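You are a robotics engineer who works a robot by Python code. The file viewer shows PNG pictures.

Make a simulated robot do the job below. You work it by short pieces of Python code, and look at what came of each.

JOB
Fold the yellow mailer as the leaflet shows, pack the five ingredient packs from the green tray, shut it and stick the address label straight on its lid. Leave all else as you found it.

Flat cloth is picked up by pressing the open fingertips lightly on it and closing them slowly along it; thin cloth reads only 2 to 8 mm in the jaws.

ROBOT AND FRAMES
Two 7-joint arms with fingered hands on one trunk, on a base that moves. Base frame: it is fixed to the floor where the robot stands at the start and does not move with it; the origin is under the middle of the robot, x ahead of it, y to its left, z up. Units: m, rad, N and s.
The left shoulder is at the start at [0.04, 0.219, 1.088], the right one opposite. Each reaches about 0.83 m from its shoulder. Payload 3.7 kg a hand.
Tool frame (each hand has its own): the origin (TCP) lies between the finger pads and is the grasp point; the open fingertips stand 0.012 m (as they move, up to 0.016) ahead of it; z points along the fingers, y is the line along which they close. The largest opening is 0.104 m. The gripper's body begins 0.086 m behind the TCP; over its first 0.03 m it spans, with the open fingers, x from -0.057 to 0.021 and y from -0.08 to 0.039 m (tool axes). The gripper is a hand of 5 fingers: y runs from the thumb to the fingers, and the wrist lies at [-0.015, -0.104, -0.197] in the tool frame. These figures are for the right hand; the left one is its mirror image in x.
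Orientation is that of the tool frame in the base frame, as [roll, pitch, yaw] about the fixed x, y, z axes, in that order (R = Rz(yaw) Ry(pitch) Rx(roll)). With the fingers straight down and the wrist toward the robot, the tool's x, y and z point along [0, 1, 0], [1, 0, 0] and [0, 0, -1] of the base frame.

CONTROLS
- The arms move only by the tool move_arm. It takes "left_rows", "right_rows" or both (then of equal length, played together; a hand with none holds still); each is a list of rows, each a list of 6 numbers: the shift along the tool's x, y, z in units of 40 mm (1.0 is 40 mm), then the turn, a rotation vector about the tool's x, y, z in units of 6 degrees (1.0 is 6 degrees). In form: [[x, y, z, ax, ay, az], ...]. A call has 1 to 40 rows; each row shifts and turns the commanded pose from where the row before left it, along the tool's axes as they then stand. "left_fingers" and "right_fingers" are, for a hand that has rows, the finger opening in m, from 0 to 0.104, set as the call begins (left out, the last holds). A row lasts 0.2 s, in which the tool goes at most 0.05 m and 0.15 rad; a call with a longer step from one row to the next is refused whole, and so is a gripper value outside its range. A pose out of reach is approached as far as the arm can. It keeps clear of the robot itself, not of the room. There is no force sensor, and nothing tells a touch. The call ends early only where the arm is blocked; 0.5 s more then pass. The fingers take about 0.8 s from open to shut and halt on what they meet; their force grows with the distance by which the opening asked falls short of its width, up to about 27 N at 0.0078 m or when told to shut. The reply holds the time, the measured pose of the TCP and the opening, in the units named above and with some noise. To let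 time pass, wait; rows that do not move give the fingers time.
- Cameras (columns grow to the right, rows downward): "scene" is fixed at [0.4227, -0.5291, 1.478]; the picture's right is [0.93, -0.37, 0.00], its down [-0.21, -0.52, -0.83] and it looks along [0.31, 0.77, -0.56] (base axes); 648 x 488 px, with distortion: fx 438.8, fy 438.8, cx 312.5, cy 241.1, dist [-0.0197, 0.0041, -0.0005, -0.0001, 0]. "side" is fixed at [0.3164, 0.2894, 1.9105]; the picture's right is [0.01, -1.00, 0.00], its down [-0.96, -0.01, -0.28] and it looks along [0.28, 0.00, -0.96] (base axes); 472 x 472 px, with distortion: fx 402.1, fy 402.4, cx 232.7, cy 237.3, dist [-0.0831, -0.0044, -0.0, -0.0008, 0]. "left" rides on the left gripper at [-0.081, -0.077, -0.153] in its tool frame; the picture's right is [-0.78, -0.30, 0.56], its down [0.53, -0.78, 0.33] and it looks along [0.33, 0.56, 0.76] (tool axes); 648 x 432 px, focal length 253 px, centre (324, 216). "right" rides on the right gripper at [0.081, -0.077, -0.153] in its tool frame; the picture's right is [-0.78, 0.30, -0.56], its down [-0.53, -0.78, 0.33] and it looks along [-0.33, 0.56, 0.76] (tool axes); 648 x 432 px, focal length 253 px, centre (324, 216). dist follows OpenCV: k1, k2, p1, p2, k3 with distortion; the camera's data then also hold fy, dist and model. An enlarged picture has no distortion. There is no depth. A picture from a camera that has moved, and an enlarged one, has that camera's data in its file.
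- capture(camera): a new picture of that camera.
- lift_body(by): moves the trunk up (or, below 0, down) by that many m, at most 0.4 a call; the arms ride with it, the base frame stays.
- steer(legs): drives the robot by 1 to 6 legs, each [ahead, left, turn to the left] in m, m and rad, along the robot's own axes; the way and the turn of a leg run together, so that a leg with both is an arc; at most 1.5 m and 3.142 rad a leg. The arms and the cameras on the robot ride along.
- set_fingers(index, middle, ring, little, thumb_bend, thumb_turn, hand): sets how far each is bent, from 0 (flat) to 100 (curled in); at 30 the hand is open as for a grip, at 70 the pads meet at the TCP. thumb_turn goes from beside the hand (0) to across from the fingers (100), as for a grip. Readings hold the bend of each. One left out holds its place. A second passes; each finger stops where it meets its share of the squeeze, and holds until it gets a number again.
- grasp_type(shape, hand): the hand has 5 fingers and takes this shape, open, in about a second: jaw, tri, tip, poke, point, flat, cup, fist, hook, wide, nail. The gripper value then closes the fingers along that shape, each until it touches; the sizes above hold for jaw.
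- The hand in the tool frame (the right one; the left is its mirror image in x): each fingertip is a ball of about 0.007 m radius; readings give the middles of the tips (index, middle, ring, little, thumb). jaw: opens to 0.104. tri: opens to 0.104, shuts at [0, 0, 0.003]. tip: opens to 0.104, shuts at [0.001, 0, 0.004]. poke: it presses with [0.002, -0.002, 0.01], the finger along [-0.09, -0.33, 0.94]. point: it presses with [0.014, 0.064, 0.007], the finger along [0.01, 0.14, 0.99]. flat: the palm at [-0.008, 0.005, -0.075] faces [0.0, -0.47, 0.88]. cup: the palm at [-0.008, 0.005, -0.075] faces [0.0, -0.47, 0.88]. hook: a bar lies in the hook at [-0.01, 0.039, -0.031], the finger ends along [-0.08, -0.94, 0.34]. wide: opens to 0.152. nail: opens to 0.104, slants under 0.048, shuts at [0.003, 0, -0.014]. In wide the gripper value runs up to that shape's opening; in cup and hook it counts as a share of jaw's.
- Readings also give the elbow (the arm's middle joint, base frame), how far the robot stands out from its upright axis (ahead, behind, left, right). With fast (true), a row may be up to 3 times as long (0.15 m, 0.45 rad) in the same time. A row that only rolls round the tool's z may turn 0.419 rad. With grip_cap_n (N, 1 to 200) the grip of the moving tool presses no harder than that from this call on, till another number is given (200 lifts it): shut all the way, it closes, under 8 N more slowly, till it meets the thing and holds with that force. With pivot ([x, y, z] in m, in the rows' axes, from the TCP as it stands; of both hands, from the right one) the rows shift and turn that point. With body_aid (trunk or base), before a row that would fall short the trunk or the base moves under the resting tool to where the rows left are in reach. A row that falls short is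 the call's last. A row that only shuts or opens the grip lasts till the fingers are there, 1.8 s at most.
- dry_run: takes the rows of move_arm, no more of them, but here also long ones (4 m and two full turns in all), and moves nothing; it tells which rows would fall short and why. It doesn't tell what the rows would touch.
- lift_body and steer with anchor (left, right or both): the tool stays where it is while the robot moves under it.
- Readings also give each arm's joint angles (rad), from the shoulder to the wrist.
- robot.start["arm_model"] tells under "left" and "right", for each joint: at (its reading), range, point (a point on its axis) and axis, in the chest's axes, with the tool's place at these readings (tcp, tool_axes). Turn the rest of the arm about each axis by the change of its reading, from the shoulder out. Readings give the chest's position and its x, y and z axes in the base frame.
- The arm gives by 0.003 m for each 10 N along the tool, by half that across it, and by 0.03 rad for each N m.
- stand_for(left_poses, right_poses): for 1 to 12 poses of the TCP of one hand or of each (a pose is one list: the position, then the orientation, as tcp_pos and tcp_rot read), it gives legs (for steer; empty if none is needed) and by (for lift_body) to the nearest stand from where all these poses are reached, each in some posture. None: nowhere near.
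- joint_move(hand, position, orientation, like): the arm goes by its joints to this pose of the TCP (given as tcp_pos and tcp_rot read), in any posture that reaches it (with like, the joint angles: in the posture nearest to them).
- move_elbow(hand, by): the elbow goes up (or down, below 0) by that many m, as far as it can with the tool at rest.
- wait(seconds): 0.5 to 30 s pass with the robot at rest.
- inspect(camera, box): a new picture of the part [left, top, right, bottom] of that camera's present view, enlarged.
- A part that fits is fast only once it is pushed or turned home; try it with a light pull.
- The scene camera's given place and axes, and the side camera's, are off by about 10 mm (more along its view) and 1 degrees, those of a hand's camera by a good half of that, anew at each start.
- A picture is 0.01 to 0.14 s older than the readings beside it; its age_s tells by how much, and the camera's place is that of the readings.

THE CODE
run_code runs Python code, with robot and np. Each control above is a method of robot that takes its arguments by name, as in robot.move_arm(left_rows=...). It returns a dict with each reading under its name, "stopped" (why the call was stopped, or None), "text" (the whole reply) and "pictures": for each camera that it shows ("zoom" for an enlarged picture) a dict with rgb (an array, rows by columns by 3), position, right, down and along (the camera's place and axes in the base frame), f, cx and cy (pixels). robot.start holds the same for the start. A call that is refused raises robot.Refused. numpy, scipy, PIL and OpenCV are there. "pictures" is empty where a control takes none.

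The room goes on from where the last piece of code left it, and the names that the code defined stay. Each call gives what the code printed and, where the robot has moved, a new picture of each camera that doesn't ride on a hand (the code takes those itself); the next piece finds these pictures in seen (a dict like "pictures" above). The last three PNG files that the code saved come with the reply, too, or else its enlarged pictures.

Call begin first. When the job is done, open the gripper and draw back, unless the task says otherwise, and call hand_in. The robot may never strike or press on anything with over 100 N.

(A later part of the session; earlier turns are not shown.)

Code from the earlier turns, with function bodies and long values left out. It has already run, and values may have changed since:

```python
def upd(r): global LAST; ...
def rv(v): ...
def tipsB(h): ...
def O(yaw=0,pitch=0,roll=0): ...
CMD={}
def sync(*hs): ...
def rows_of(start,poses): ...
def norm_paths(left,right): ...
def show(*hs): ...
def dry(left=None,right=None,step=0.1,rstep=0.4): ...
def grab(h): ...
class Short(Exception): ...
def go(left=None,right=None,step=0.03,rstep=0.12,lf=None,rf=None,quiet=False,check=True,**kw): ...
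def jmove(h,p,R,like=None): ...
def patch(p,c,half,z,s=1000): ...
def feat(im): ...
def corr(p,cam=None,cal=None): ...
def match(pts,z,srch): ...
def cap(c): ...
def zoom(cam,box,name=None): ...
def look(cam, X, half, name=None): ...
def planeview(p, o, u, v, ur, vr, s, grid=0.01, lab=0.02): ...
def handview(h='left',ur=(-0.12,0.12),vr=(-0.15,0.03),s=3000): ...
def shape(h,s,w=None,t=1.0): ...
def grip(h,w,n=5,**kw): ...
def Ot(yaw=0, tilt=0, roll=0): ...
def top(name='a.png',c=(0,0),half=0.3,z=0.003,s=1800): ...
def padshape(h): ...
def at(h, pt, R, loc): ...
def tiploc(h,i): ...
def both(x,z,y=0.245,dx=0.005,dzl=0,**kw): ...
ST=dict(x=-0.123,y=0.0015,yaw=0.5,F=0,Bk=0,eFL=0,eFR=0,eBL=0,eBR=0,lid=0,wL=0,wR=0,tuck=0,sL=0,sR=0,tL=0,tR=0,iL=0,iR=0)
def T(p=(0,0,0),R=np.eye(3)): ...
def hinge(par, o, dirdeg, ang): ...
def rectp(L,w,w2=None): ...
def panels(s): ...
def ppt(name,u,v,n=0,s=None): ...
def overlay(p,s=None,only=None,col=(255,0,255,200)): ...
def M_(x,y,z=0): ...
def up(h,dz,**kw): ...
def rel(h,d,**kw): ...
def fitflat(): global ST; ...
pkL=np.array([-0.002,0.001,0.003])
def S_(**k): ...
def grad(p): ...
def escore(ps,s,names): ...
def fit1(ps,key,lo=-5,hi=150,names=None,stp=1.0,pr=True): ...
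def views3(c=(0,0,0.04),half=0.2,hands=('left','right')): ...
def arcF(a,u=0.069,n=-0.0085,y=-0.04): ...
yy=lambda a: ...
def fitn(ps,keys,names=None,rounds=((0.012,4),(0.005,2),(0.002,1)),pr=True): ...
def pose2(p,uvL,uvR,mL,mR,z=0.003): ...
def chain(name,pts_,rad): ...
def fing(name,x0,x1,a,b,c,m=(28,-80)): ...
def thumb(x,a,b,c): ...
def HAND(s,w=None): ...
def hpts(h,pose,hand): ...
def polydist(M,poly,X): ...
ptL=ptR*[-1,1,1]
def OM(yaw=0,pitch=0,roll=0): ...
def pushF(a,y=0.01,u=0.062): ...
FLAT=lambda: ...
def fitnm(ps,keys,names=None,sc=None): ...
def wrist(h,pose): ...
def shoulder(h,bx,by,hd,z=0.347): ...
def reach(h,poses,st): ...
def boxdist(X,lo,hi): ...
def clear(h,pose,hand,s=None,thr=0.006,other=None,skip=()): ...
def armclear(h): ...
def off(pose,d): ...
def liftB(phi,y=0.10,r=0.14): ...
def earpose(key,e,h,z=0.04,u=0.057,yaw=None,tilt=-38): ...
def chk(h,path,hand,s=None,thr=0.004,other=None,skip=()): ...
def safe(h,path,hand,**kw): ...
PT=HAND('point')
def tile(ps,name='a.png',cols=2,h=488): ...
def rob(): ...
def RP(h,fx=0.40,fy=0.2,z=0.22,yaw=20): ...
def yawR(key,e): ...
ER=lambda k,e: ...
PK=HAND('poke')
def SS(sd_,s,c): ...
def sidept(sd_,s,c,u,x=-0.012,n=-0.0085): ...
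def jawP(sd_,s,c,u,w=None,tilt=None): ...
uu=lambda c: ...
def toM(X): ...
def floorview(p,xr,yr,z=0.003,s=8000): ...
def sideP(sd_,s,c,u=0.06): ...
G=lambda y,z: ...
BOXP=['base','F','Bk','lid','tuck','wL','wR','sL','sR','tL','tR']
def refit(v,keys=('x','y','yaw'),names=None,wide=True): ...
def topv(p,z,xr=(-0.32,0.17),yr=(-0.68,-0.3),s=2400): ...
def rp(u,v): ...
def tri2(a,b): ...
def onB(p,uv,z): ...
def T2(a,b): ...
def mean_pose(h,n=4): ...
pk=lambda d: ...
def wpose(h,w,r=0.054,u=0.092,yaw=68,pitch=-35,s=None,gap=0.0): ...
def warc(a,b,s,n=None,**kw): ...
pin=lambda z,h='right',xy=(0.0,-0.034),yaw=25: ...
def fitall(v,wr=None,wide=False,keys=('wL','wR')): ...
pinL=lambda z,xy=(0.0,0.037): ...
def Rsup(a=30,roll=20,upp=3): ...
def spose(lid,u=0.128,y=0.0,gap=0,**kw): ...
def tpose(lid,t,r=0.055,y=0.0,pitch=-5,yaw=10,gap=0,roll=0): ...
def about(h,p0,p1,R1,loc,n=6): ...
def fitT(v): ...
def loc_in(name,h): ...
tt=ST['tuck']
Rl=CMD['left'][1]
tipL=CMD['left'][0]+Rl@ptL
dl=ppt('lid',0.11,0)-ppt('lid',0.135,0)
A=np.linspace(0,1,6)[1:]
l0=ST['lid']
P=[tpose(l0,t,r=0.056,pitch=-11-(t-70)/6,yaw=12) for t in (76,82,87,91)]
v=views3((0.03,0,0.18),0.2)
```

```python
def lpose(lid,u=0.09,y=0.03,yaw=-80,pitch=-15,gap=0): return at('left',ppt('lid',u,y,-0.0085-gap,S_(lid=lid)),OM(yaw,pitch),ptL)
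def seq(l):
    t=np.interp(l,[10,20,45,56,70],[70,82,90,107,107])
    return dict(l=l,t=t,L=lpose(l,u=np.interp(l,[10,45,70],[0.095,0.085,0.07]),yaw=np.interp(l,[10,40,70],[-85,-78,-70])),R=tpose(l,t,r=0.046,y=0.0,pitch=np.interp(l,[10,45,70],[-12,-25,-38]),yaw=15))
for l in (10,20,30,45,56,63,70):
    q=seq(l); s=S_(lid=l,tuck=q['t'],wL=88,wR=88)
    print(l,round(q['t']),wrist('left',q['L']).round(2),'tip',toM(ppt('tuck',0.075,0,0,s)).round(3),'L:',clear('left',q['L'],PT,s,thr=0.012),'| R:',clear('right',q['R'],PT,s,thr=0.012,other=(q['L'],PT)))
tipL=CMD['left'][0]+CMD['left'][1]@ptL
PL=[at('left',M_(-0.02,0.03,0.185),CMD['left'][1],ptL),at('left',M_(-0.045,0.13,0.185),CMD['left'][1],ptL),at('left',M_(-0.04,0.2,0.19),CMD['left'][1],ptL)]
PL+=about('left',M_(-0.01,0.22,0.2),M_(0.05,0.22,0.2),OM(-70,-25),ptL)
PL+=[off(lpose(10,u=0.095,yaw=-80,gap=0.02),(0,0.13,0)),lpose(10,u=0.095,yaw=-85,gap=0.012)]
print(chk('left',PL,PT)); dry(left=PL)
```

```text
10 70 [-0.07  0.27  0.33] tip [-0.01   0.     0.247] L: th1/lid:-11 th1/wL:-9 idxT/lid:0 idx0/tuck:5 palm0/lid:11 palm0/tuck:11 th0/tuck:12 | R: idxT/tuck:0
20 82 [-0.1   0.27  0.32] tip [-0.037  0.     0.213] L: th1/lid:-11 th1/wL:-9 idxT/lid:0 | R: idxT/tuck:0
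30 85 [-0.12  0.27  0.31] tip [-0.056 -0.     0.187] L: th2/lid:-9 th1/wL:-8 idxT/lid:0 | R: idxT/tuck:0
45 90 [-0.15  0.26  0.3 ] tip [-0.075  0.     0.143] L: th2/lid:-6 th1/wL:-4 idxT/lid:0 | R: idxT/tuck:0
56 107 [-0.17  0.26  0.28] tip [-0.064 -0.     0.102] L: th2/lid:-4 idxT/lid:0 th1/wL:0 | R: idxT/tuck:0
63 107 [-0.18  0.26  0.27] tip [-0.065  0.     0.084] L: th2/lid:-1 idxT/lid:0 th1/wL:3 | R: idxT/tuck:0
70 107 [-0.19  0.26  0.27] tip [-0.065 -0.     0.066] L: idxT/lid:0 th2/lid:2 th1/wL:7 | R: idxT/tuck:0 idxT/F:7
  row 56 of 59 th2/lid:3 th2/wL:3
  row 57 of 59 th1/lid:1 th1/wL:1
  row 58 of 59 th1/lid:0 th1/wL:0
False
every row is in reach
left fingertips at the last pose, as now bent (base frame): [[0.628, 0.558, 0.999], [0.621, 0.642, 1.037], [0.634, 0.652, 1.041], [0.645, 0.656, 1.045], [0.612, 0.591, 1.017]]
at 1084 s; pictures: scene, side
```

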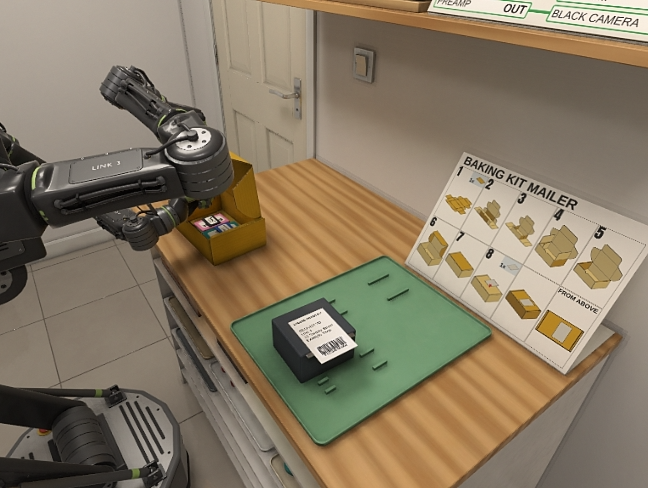

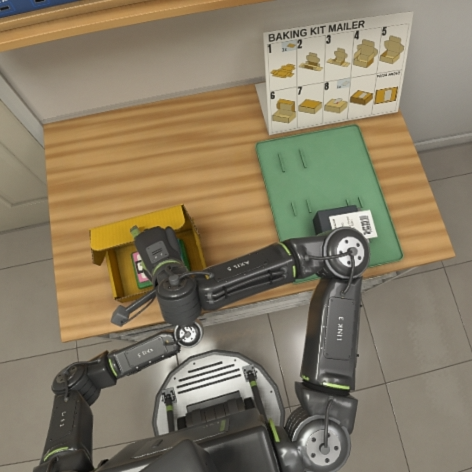

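```python
def mind(h,pose,hand,s,skip=('idxT',)):
    n,X,r=hpts(h,pose,hand); m=np.array([x not in skip for x in n]); best=(1,'')
    for k,(M,poly) in panels(s).items():
        d=(polydist(M,poly,X)-r)[m]; i=np.argmin(d)
        if d[i]<best[0]: best=(d[i],np.array(n)[m][i]+'/'+k)
    return round(best[0]*1000),best[1]
sh=np.array([-0.615,0.21,0.35])
for nm,hd,loc in(('point',PT,ptL),('poke',PK,pkL)):
  for l in (10,30,56,70):
    s=S_(lid=l,tuck=90,wL=80 if l<40 else 88); res=[]
    for y in (0.05,0.07,0.085):
      for yaw in(-60,-75,-90,-100):
        for pitch in(10,0,-15,-30):
          for roll in(0,10,20):
            R=rv([0,0,np.radians(ST['yaw'])])@rv([0,np.radians(roll),0])@O(yaw,pitch)
            p=at('left',ppt('lid',0.09 if l<40 else 0.07,y,-0.0085,s),R,loc)
            d=np.linalg.norm(wrist('left',p)-sh)
            if d<0.56:
                m=mind('left',p,hd,s); res.append((m[0],round(d,2),y,yaw,pitch,roll,m[1]))
    res.sort(reverse=True); print(nm,l,res[:4])
```

```text
point 10 [(1, np.float64(0.55), 0.085, -75, -30, 20, 'idx2/lid'), (1, np.float64(0.54), 0.085, -75, -15, 10, 'idx2/lid'), (0, np.float64(0.54), 0.085, -75, -30, 10, 'idx2/lid'), (0, np.float64(0.52), 0.085, -75, -15, 0, 'idx0/wL')]
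point 30 [(4, np.float64(0.56), 0.085, -75, 0, 20, 'idx2/lid'), (4, np.float64(0.56), 0.07, -75, 0, 20, 'idx2/lid'), (4, np.float64(0.56), 0.05, -75, 0, 20, 'idx2/lid'), (4, np.float64(0.54), 0.085, -60, 10, 20, 'idx2/lid')]
point 56 [(6, np.float64(0.56), 0.085, -75, 10, 20, 'idx2/lid'), (6, np.float64(0.56), 0.07, -75, 10, 20, 'idx2/lid'), (6, np.float64(0.56), 0.05, -75, 10, 20, 'idx2/lid'), (6, np.float64(0.53), 0.05, -60, 10, 20, 'idx2/lid')]
point 70 [(6, np.float64(0.55), 0.085, -75, 10, 20, 'idx2/lid'), (6, np.float64(0.55), 0.07, -75, 10, 20, 'idx2/lid'), (6, np.float64(0.55), 0.05, -75, 10, 20, 'idx2/lid'), (6, np.float64(0.54), 0.085, -90, 10, 10, 'idx2/lid')]
poke 10 [(-1, np.float64(0.56), 0.085, -90, -30, 0, 'th2/wL'), (-3, np.float64(0.55), 0.085, -75, -30, 20, 'th2/wL'), (-4, np.float64(0.55), 0.085, -90, -15, 0, 'th2/wL'), (-5, np.float64(0.56), 0.085, -75, 0, 10, 'th1/lid')]
poke 30 [(4, np.float64(0.54), 0.085, -60, 0, 20, 'idx2/lid'), (4, np.float64(0.54), 0.07, -60, 0, 20, 'idx2/lid'), (4, np.float64(0.54), 0.05, -60, 0, 20, 'idx2/lid'), (3, np.float64(0.55), 0.05, -75, 10, 10, 'idx2/lid')]
poke 56 [(5, np.float64(0.56), 0.085, -90, -30, 20, 'idx2/lid'), (5, np.float64(0.56), 0.07, -90, -30, 20, 'idx2/lid'), (5, np.float64(0.55), 0.05, -90, -30, 20, 'idx2/lid'), (5, np.float64(0.52), 0.085, -75, -15, 20, 'idx2/lid')]
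poke 70 [(5, np.float64(0.56), 0.05, -100, -30, 10, 'idx2/lid'), (5, np.float64(0.55), 0.085, -90, -15, 20, 'idx2/lid'), (5, np.float64(0.55), 0.085, -90, -30, 20, 'idx2/lid'), (5, np.float64(0.55), 0.085, -100, -15, 10, 'idx2/lid')]
at 1084 s; pictures: none, as the robot has not moved
```

```python
def lpose(lid,u=0.09,y=0.078,yaw=-75,pitch=-15,lean=12,gap=0):
    R=rv([0,0,np.radians(ST['yaw'])])@rv([0,np.radians(lean),0])@O(yaw,pitch)
    return at('left',ppt('lid',u,y,-0.0085-gap,S_(lid=lid)),R,ptL)
I=np.interp
def seq(l,t=None,gap=0,rgap=0):
    t=I(l,[10,20,45,56,70],[72,82,90,107,107]) if t is None else t
    return dict(l=l,t=t,L=lpose(l,u=I(l,[10,45,70],[0.095,0.08,0.07]),y=I(l,[10,45],[0.083,0.065]),yaw=I(l,[10,30,70],[-76,-72,-68]),pitch=I(l,[10,30,70],[-15,-5,0]),lean=I(l,[10,30,70],[12,18,15]),gap=gap),
                R=tpose(l,t,r=0.046,y=0.045,pitch=I(l,[10,45,70],[-12,-25,-38]),yaw=20,gap=rgap))
for l in (10,15,20,30,45,56,63,70):
    q=seq(l); s=S_(lid=l,tuck=q['t'],wL=80 if l<25 else 88,wR=88)
    print(l,round(q['t']),np.linalg.norm(wrist('left',q['L'])-sh).round(2),'L:',clear('left',q['L'],PT,s,thr=0.008),'| R:',clear('right',q['R'],PT,s,thr=0.02,other=(q['L'],PT)))
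PL=[at('left',M_(-0.02,0.03,0.185),CMD['left'][1],ptL),at('left',M_(-0.045,0.13,0.185),CMD['left'][1],ptL),at('left',M_(-0.04,0.2,0.19),CMD['left'][1],ptL)]
q0=seq(10,gap=0.012)['L']
PL+=about('left',M_(-0.01,0.22,0.2),M_(0.05,0.22,0.2),OM(-70,-25),ptL)
PL+=[off(q0,(0.005,0.09,0)),q0]
print(chk('left',PL,PT,other=(CMD['right'],PT))); dry(left=PL+[seq(l)['L'] for l in(20,45,70)])
```

```text
10 72 0.55 L: idxT/lid:0 thT/lid:0 thT/wL:0 | R: idxT/tuck:0 mid1/tuck:15 thT/tuck:15 ring1/tuck:17
15 77 0.54 L: thT/lid:-2 thT/wL:-2 idxT/lid:0 | R: idxT/tuck:0 mid1/tuck:19 thT/tuck:19
20 82 0.54 L: idxT/lid:0 thT/lid:0 thT/wL:0 | R: idxT/tuck:0
30 85 0.54 L: idxT/lid:0 th2/lid:4 th2/wL:4 | R: idxT/tuck:0
45 90 0.51 L: idxT/lid:0 | R: idxT/tuck:0
56 107 0.5 L: idxT/lid:0 | R: idxT/tuck:0
63 107 0.5 L: idxT/lid:0 | R: idxT/tuck:0
70 107 0.49 L: idxT/lid:0 | R: idxT/tuck:0 idxT/F:7
True
every row is in reach
left fingertips at the last pose, as now bent (base frame): [[0.552, 0.572, 0.938], [0.542, 0.645, 0.995], [0.554, 0.657, 0.996], [0.564, 0.664, 0.997], [0.537, 0.596, 0.968]]
at 1084 s; pictures: scene, side
```

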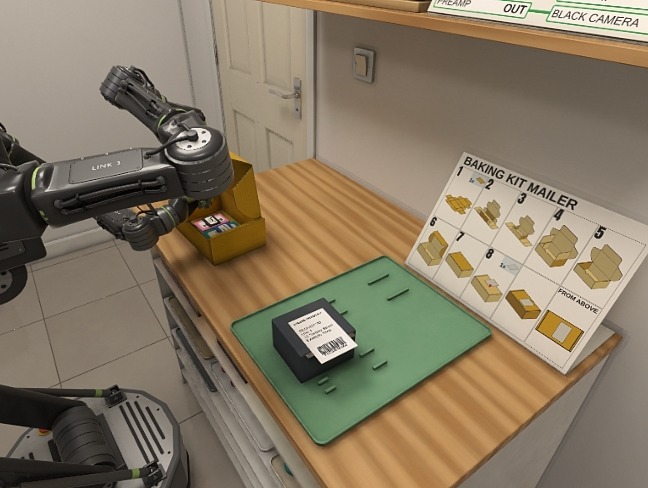

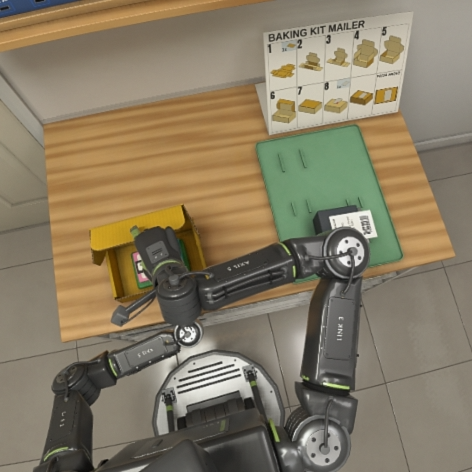

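```python
go(left=PL[:3],step=0.025)
armclear('left')
go(left=PL[3:7],step=0.025)
armclear('left')
go(left=PL[7:10],step=0.025)
armclear('left')
```

```text
left p [-0.2233  0.17    0.1622] ypr [ 64.2 -11.7 -93.1] err mm [ 0.8  2.1 -1.2] deg [-0.3  0.1 -0.4] w 0.0 q [ 0.18  0.79 -1.04  2.26 -1.2  -1.3   3.01]
left elbow [-0.578  0.426  0.122] wrist [-0.441  0.166  0.117] {}
left p [-0.1758  0.249   0.1478] ypr [  4.7 -45.6 -54. ] err mm [ 0.7  0.8 -0.2] deg [-0.2 -0.  -0.3] w 0.0 q [-0.04  0.53  0.18  1.85 -1.21  0.7   2.51]
left elbow [-0.62   0.373  0.079] wrist [-0.335  0.402  0.146] {}
left p [-0.1167  0.3005  0.1734] ypr [-67.8 -25.2  -0.3] err mm [ 2.2 -0.7 -0.9] deg [-0.3  0.2 -0.2] w 0.0 q [ 0.84  0.77 -0.3   1.24 -1.34  1.5   2.06]
left elbow [-0.444  0.435  0.21 ] wrist [-0.17   0.471  0.307] {}
at 1092 s; pictures: scene, side
```

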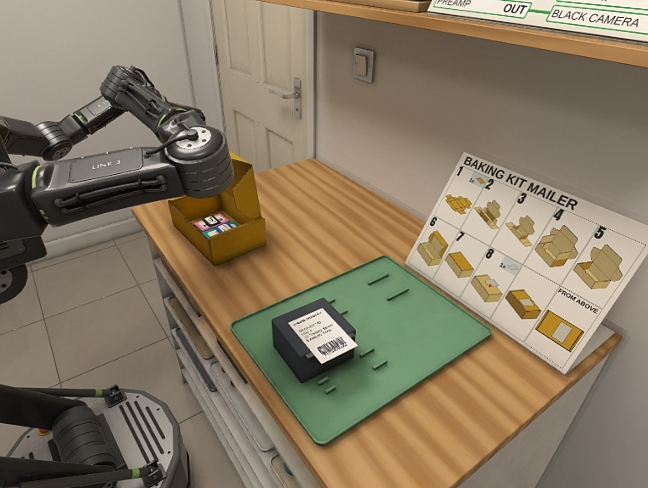

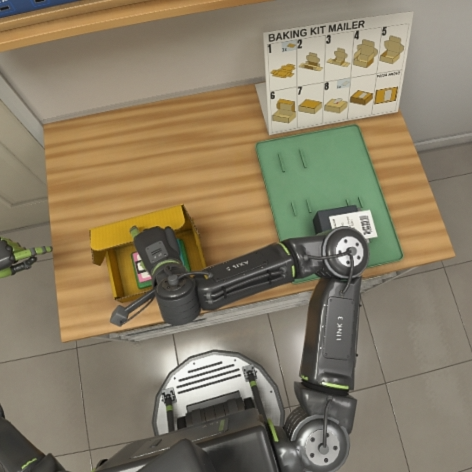

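```python
q=seq(10,t=56,gap=0.012,rgap=0.012)
go(left=PL[10:],right=[q['R']],step=0.02)
armclear('left'); armclear('right')
v=views3((0.03,0,0.15),0.2); fitT(v); fitnm(v,['x','y','yaw','lid','tuck','wL','wR'],names=BOXP+['wL','wR'])
dry(left=[seq(l)['L'] for l in(10,20,30,45,56,70)],right=[seq(l)['R'] for l in(10,20,30,45,56,70)])
tile([overlay(p,only=BOXP+['wL','wR']) for p in v],'a.png')
```

```text
left p [-0.071   0.1693  0.1631] ypr [-71.  -12.  -11.8] err mm [ 1.3 -0.5 -1. ] deg [-0.1 -0.2  0. ] w 0.0 q [ 1.16  0.41 -0.58  0.92 -1.57  1.6   2.23]
right p [-0.1738  0.033   0.256 ] ypr [ 22.2 -12.   -0.1] err mm [-0.4  0.9 -1.2] deg [-0.1  0.  -0.1] w 0.0 q [ 1.63  0.42 -1.38  2.01  0.9  -1.47  1.24]
left elbow [-0.346  0.339  0.25 ] wrist [-0.064  0.319  0.328] {}
right elbow [-0.293 -0.325  0.374] wrist [-0.299 -0.037  0.428] {}
{'x': -0.1511, 'y': 0.0233, 'yaw': 3.1} 6225
lid 10.311736397712727 score 3137 median 1039
tuck 54.0 score 955 median 285
{'x': -0.1521, 'y': 0.023, 'yaw': 2.7, 'lid': 10.1, 'tuck': 53.4, 'wL': 78.3, 'wR': 78.8} 12676
every row is in reach
left fingertips at the last pose, as now bent (base frame): [[0.55, 0.573, 0.937], [0.54, 0.646, 0.994], [0.552, 0.659, 0.995], [0.562, 0.666, 0.996], [0.535, 0.597, 0.967]]
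right fingertips at the last pose, as now bent (base frame): [[0.47, 0.53, 0.914], [0.411, 0.457, 0.918], [0.416, 0.442, 0.92], [0.422, 0.432, 0.923], [0.434, 0.509, 0.917]]
at 1095 s; pictures: scene, side, a.png
```

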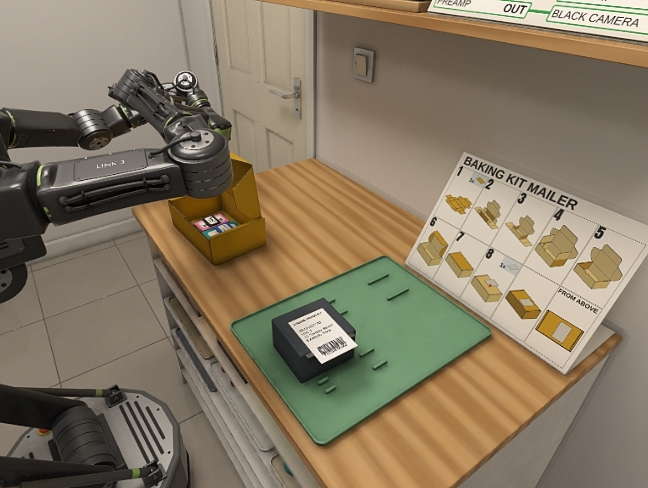

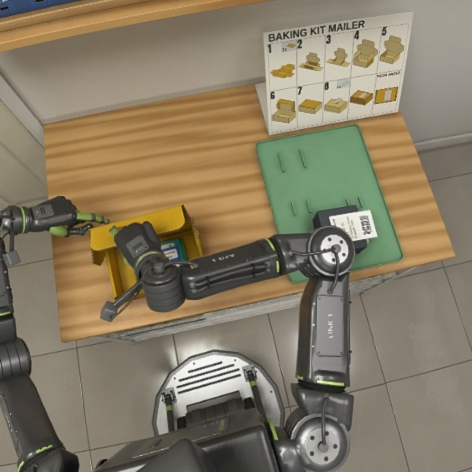

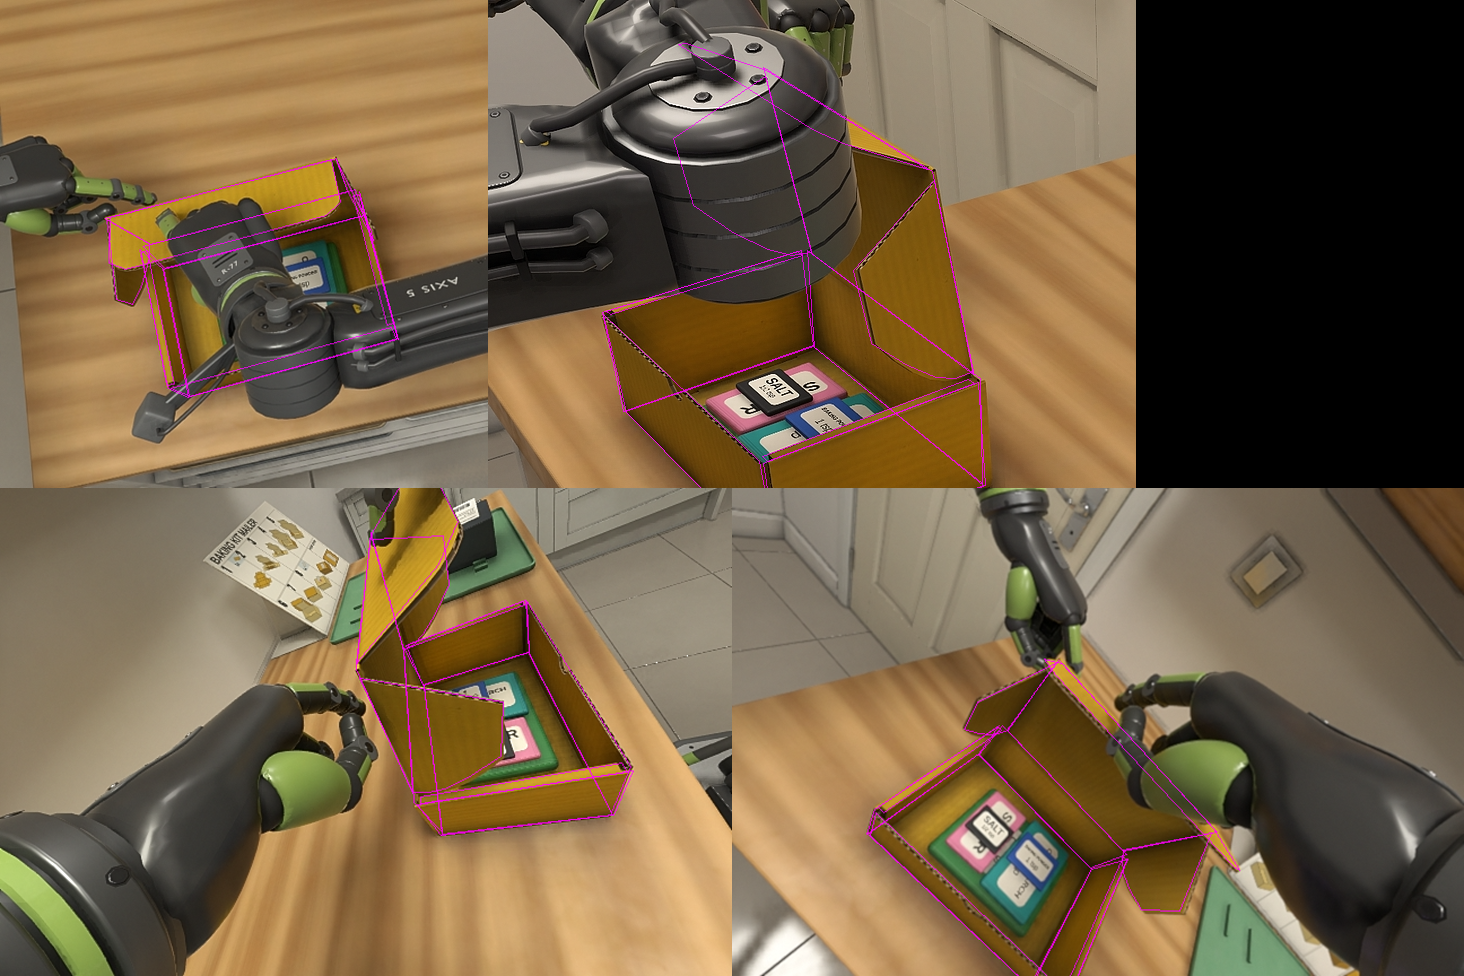

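```python
ST.update(x=-0.152,y=0.0224,yaw=2.3)
def run(ls,ts=None,step=0.006):
    Q=[seq(l,None if ts is None else ts[i]) for i,l in enumerate(ls)]
    go(left=[q['L'] for q in Q],right=[q['R'] for q in Q],step=step)
def chkv(c=(0.01,0,0.12),half=0.17,lo=-15,hi=35):
    global v
    v=views3(c,half); refit(v,names=['base','F','sL','sR','tL','tR'],wide=False)
    fit1(v,'lid',ST['lid']+lo,ST['lid']+hi,names=['lid'],stp=0.5); fit1(v,'tuck',40,130); fit1(v,'wL',50,110); fit1(v,'wR',50,110)
    print('R on tuck',loc_in('tuck','right'),'L on lid',loc_in('lid','left'))
    tile([overlay(p,only=BOXP+['wL','wR']) for p in v],'a.png')
run([10,12,16,20,24,28],[56,68,77,82,83,85])
chkv()
```

```text
left p [-0.1126  0.1607  0.1616] ypr [-69.   -0.9 -16.4] err mm [ 0.3 -0.2  0.6] deg [-0.3 -0.3  0.1] w 0.0959 q [ 1.14  0.44 -0.66  1.11 -1.61  1.68  2.49]
right p [-0.2308  0.0315  0.1909] ypr [ 22.2 -19.2   0.2] err mm [0.5 0.6 0.3] deg [ 0.3 -0.4 -0.1] w 0.0961 q [ 1.49  0.43 -1.54  2.3   0.53 -1.56  1.51]
{'x': -0.1576, 'y': 0.022, 'yaw': 3.5} 5571
lid 20.622309119211636 score 1996 median 370
tuck 91.0 score 1120 median 341
wL 82.0 score 486 median 164
wR 81.0 score 520 median 248
R on tuck [ 0.0598  0.0459 -0.0053] L on lid [ 0.0867  0.0714 -0.006 ]
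at 1100 s; pictures: scene, side, a.png
```

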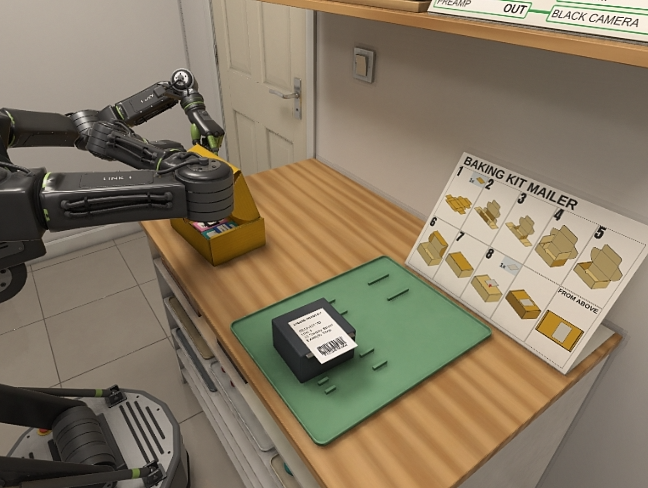

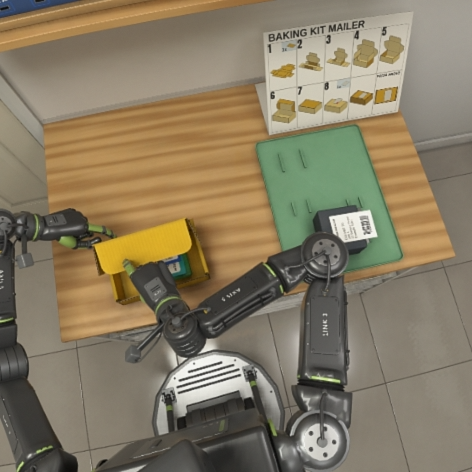

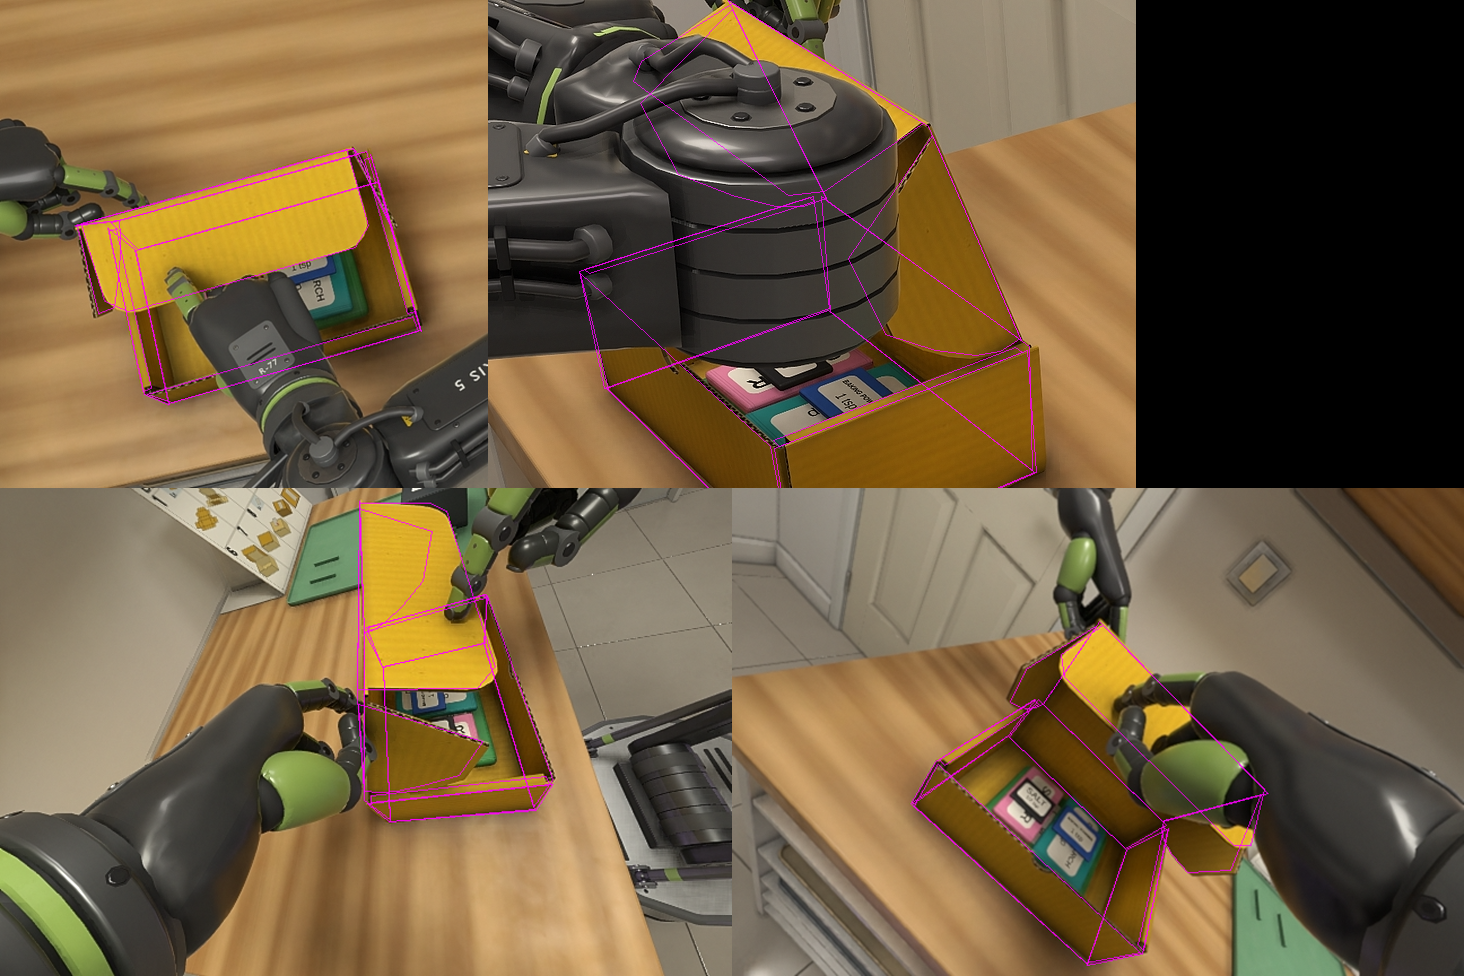

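```python
fitnm(v[:2],['x','y','yaw'],names=['base','F','sL','sR','tL','tR'])
fitnm(v,['Bk','lid','tuck','wL','wR'],names=['Bk','lid','tuck','wL','wR'])
print('R on tuck',loc_in('tuck','right'),'L on lid',loc_in('lid','left'))
z=[look('scene',M_(0.055,-0.113,0.09),0.04),look('left',M_(0.05,0.113,0.09),0.045),look('right',M_(0.05,0.113,0.09),0.05),look('side',M_(0.05,-0.113,0.09),0.06)]
tile(z,'a.png')
```

```text
{'x': -0.1579, 'y': 0.0218, 'yaw': 3.6} 2208
{'Bk': 86.8, 'lid': 20.7, 'tuck': 91.5, 'wL': 82.2, 'wR': 80.9} 4844
R on tuck [ 0.0593  0.0461 -0.0057] L on lid [ 0.0866  0.0715 -0.0064]
at 1100 s; pictures: a.png
```

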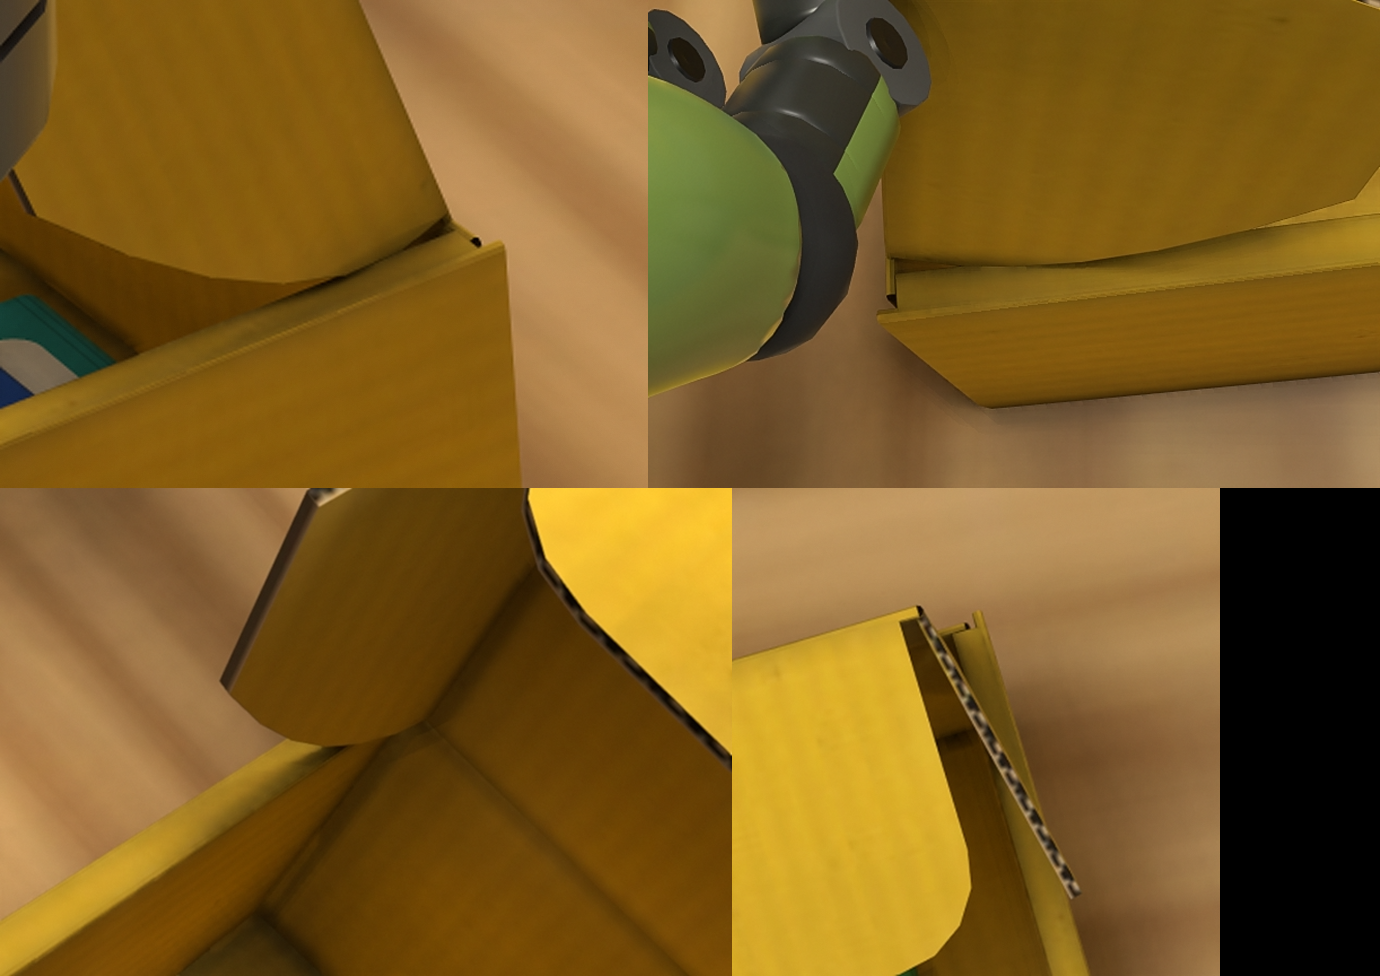

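```python
l0=ST['lid']
go(left=[seq(l0-6)['L'],seq(10,gap=0.012)['L']],right=[tpose(l0-3,72,r=0.055,y=0.045,pitch=-15,yaw=20),tpose(10,54,r=0.05,y=0.045,pitch=-12,yaw=20,gap=0.015)],step=0.008)
upd(robot.wait(seconds=0.5))
chkv()
def wp(h,l,w,r=0.042,u=0.104,yaw=68,pitch=-30): return wpose(h,w,r=r,u=u,yaw=yaw,pitch=pitch,s=S_(lid=l))
for l in (11,25,40,55):
    for h in('left','right'):
        p,s=wp(h,l,103); s.update(wL=103,wR=103); print(l,h,clear(h,p,PT,s,thr=0.012))
```

```text
left p [-0.0813  0.1721  0.1627] ypr [-69.8 -11.9 -12. ] err mm [ 0.5  0.6 -1.4] deg [-0.1  0.1 -0.2] w 0.0 q [ 1.12  0.45 -0.58  1.02 -1.55  1.58  2.29]
right p [-0.1808  0.0323  0.2612] ypr [ 23.6 -12.4   0. ] err mm [-0.5  0.8 -1.6] deg [ 0.2 -0.4 -0. ] w 0.0 q [ 1.62  0.43 -1.35  2.04  0.91 -1.47  1.23]
{'x': -0.1554, 'y': 0.0219, 'yaw': 4.1} 6283
lid 11.16316244688306 score 1514 median 409
tuck 60.0 score 973 median 297
wL 78.0 score 575 median 204
wR 78.0 score 778 median 216
R on tuck [ 0.044   0.0463 -0.0296] L on lid [ 0.0939  0.0822 -0.0208]
11 left idxT/wL:0
11 right idxT/wR:0
25 left idxT/wL:0
25 right idxT/wR:0
40 left idxT/wL:0
40 right idxT/wR:0
55 left idxT/wL:0
55 right idxT/wR:0
at 1103 s; pictures: scene, side, a.png
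```

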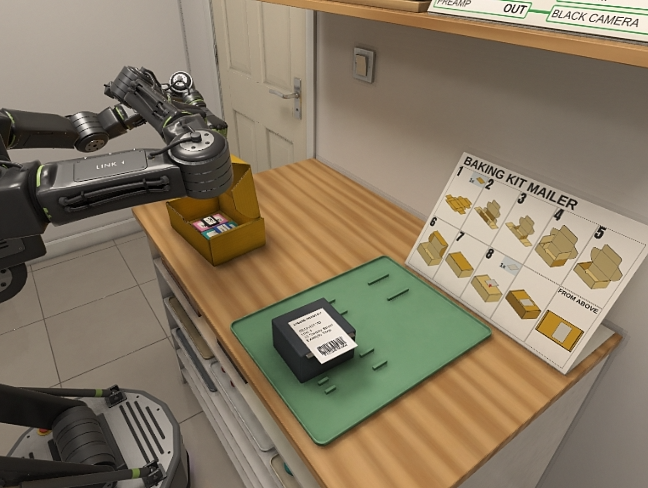

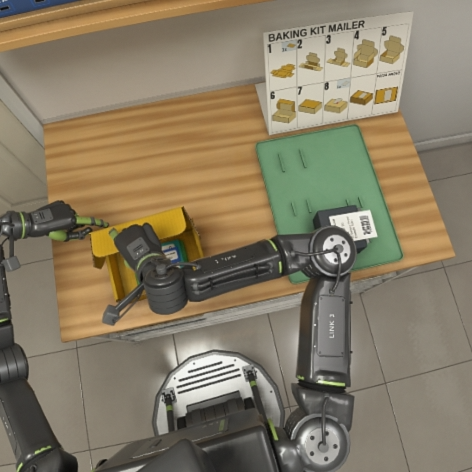

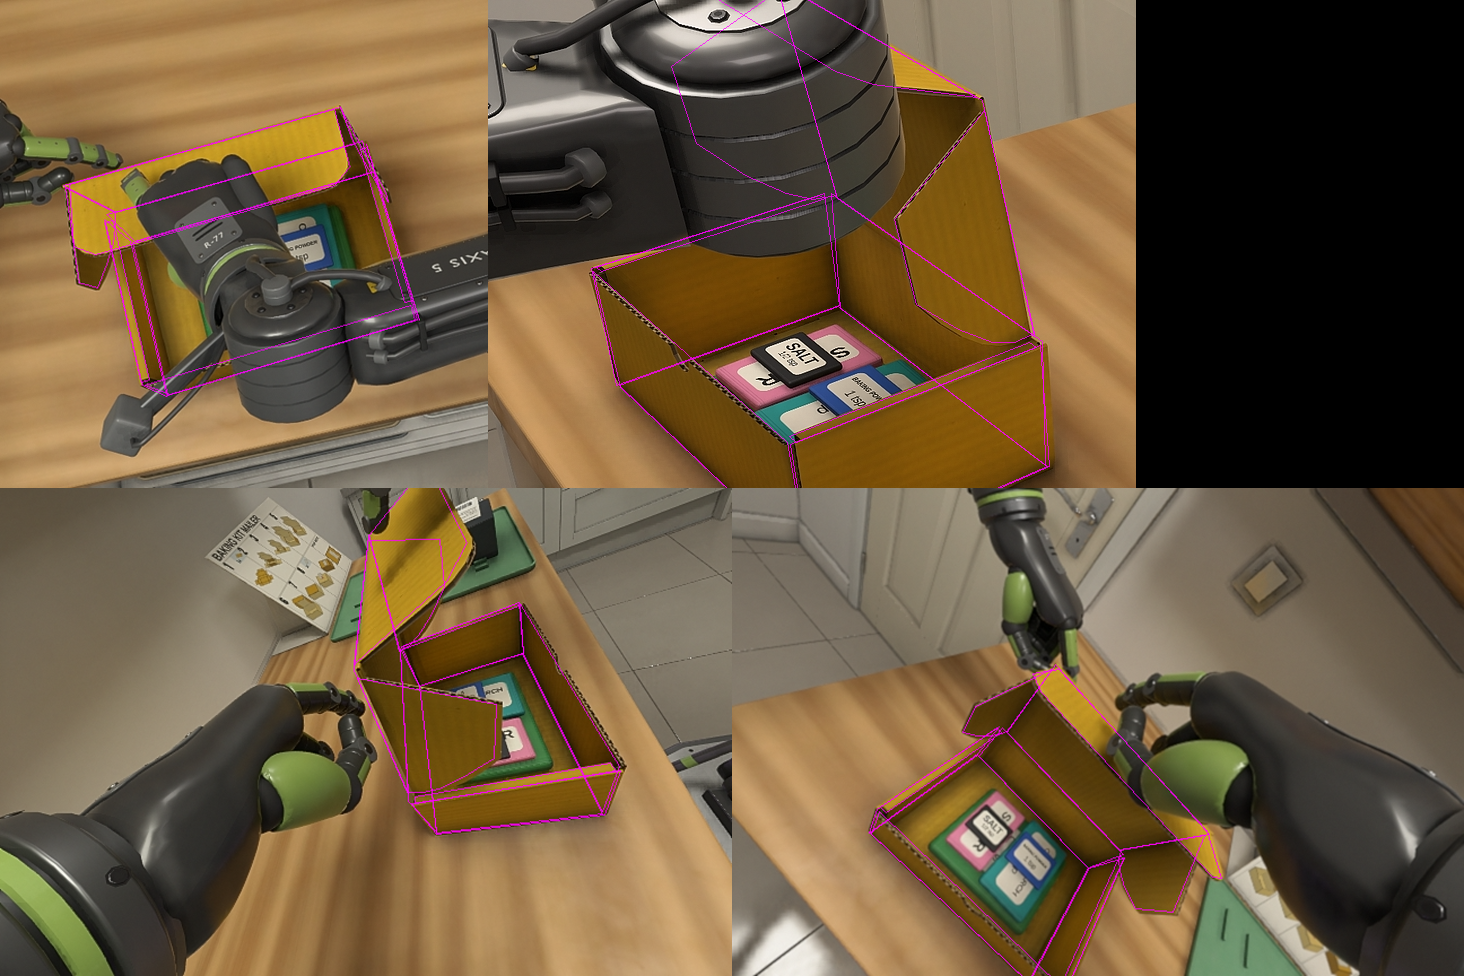

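```python
ST.update(x=-0.1555,y=0.022,yaw=3.8,lid=11)
def wp(h,l,w,r=0.044,u=0.102,yaw=42,pitch=-25,gap=0): return wpose(h,w,r=r,u=u,yaw=yaw,pitch=pitch,s=S_(lid=l),gap=gap)
for l in (11,25,40,52):
    for h in('left','right'):
        p,s=wp(h,l,106); s.update(wL=106,wR=106); print(l,h,clear(h,p,PT,s,thr=0.012))
pl=wp('left',11,78,gap=0.012)[0]; pr=wp('right',11,78,gap=0.012)[0]
PL=[off(CMD['left'],(0.005,0.08,0)),off(pl,(0.02,0.06,0)),off(pl,(0,0.02,0)),pl]
PR=[off(CMD['right'],(0,-0.03,0.02)),off(CMD['right'],(0,-0.21,0.02)),off(pr,(0,-0.05,0.03)),off(pr,(0,-0.02,0)),pr]
print(chk('left',PL,PT),chk('right',PR,PT))
dry(left=PL+[wp('left',l,106)[0] for l in(11,30,52)],right=PR+[wp('right',l,106)[0] for l in(11,30,52)])
```

```text
11 left idxT/wL:0
11 right idxT/wR:0
25 left idxT/wL:0
25 right idxT/wR:0
40 left idxT/wL:0
40 right idxT/wR:0
52 left idxT/wL:0
52 right idxT/wR:0
True True
every row is in reach
left fingertips at the last pose, as now bent (base frame): [[0.491, 0.597, 0.936], [0.421, 0.654, 0.958], [0.423, 0.671, 0.962], [0.427, 0.682, 0.966], [0.453, 0.611, 0.946]]
right fingertips at the last pose, as now bent (base frame): [[0.554, 0.396, 0.935], [0.53, 0.308, 0.958], [0.541, 0.297, 0.961], [0.551, 0.29, 0.964], [0.53, 0.364, 0.946]]
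at 1103 s; pictures: scene, side
```

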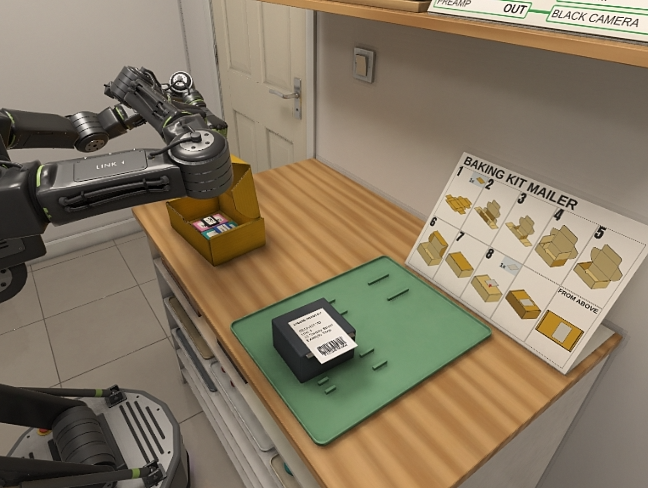

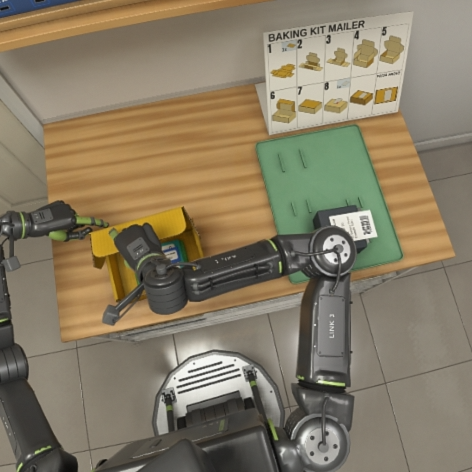

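```python
go(left=PL,right=PR,step=0.025)
armclear('left'); armclear('right')
def both(seq_,step=0.005,**kw): go(left=[wp('left',l,w,**kw)[0] for l,w in seq_],right=[wp('right',l,w,**kw)[0] for l,w in seq_],step=step)
both([(11,78),(11,88),(11,97),(11,106)])
def chkw(c=(0.01,0,0.12),half=0.17,lo=-15,hi=40):
    global v
    v=views3(c,half); refit(v,names=['base','F','sL','sR','tL','tR'],wide=False)
    fit1(v,'lid',ST['lid']+lo,ST['lid']+hi,names=['lid','tuck'],stp=0.5); fit1(v,'tuck',40,130); fit1(v,'wL',60,130); fit1(v,'wR',60,130)
    print('R on wing',loc_in('wR','right'),'L on wing',loc_in('wL','left'))
    tile([overlay(p,only=BOXP+['wL','wR']) for p in v],'a.png')
chkw()
```

```text
left p [-0.1728  0.2097  0.1506] ypr [-38.2 -25.2  -0.1] err mm [-0.5  1.  -1.8] deg [-0.2 -0.1 -0.1] w 0.0 q [ 0.37  0.88 -0.25  2.07 -1.94  0.94  3.01]
right p [-0.1479 -0.1656  0.1511] ypr [ 45.9 -25.1  -0.2] err mm [-0.4 -0.4 -1.3] deg [-0.1 -0.2 -0. ] w 0.0 q [ 1.17  1.22 -1.33  2.05  1.25 -0.44  0.15]
left elbow [-0.539  0.454  0.168] wrist [-0.301  0.329  0.286] {}
right elbow [-0.464 -0.515  0.306] wrist [-0.26  -0.306  0.285] {}
left p [-0.1737  0.1755  0.1497] ypr [-38.1 -25.4  -0.2] err mm [ 2.1  0.3 -1.9] deg [-0.4 -0.2  0.1] w 0.0959 q [ 0.36  0.65 -0.17  2.12 -2.11  1.13  3.01]
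right p [-0.1548 -0.1335  0.1497] ypr [ 45.7 -25.1   0. ] err mm [ 0.6 -1.  -1.9] deg [ 0.1 -0.1 -0.1] w 0.0959 q [ 1.17  1.16 -1.33  2.1   1.02 -0.49  0.39]
{'x': -0.1561, 'y': 0.0211, 'yaw': 4.5} 7030
lid 12.0 score 2993 median 786
tuck 62.0 score 1224 median 292
wL 109.0 score 768 median 238
wR 105.0 score 691 median 331
R on wing [ 0.0428  0.1015 -0.0088] L on wing [ 0.0376 -0.1012 -0.0107]
at 1110 s; pictures: scene, side, a.png
```

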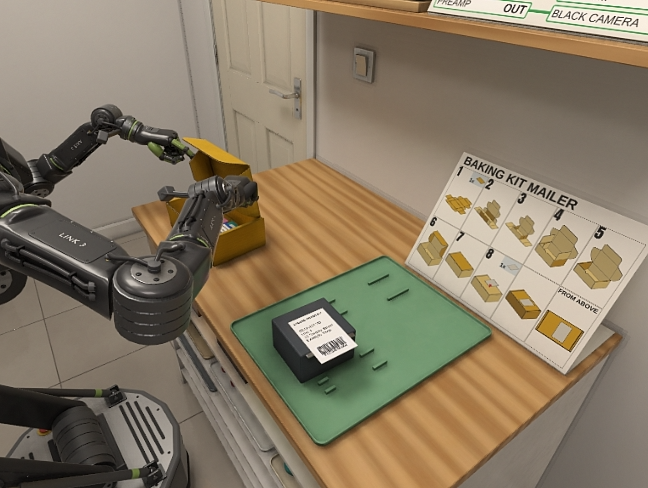

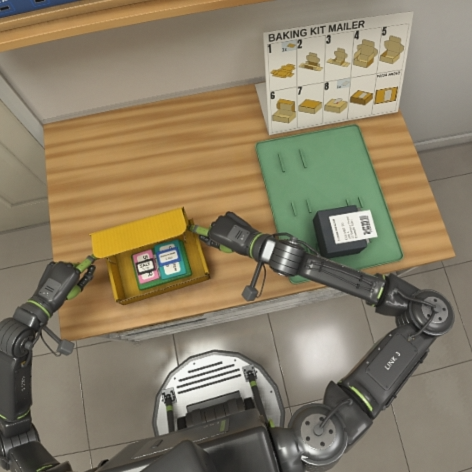

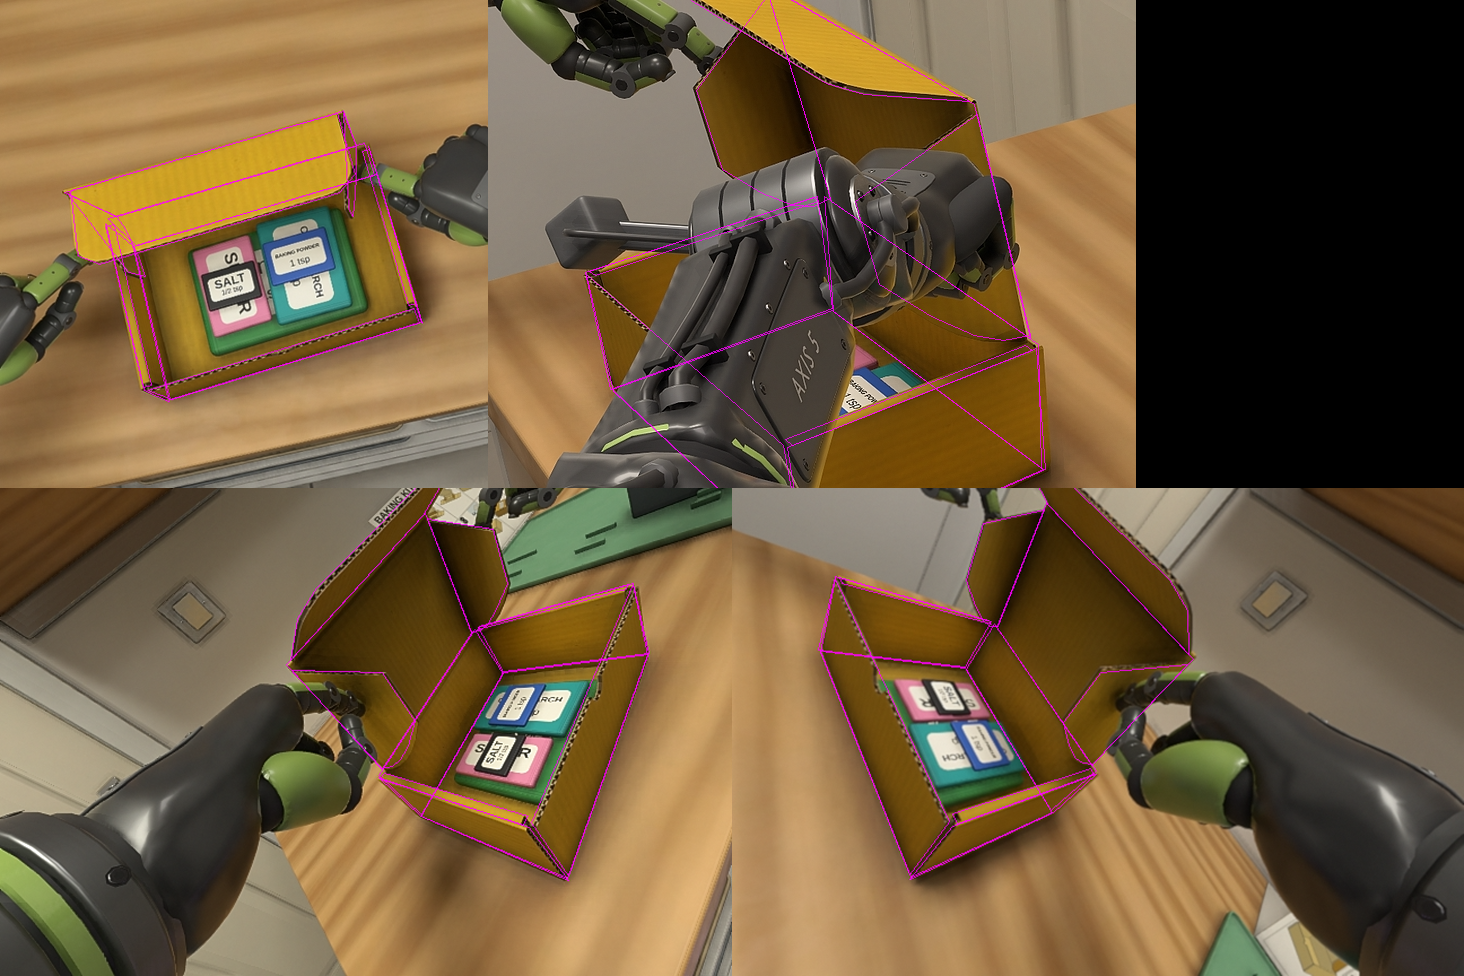

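```python
both([(15,105),(20,105),(25,105),(30,105)],step=0.005,r=0.043)
chkw()
```

```text
left p [-0.2035  0.1723  0.1267] ypr [-37.6 -25.4  -0.4] err mm [ 1.6 -0.7 -1.2] deg [-0.5 -0.1 -0.2] w 0.0959 q [ 0.19  0.44  0.01  2.21 -2.2   1.28  2.87]
right p [-0.1805 -0.1363  0.126 ] ypr [ 46.2 -25.3  -0. ] err mm [ 0.5  0.2 -1.9] deg [ 0.2 -0.2 -0.3] w 0.0001 q [ 1.07  1.2  -1.32  2.17  0.88 -0.44  0.47]
{'x': -0.1548, 'y': 0.023, 'yaw': 4.1} 6611
lid 11.5 score 3421 median 906
tuck 62.0 score 1284 median 418
wL 99.0 score 661 median 260
wR 100.0 score 807 median 361
R on wing [ 0.0722  0.0801 -0.0123] L on wing [ 0.0753 -0.0819 -0.0065]
at 1113 s; pictures: scene, side, a.png
```

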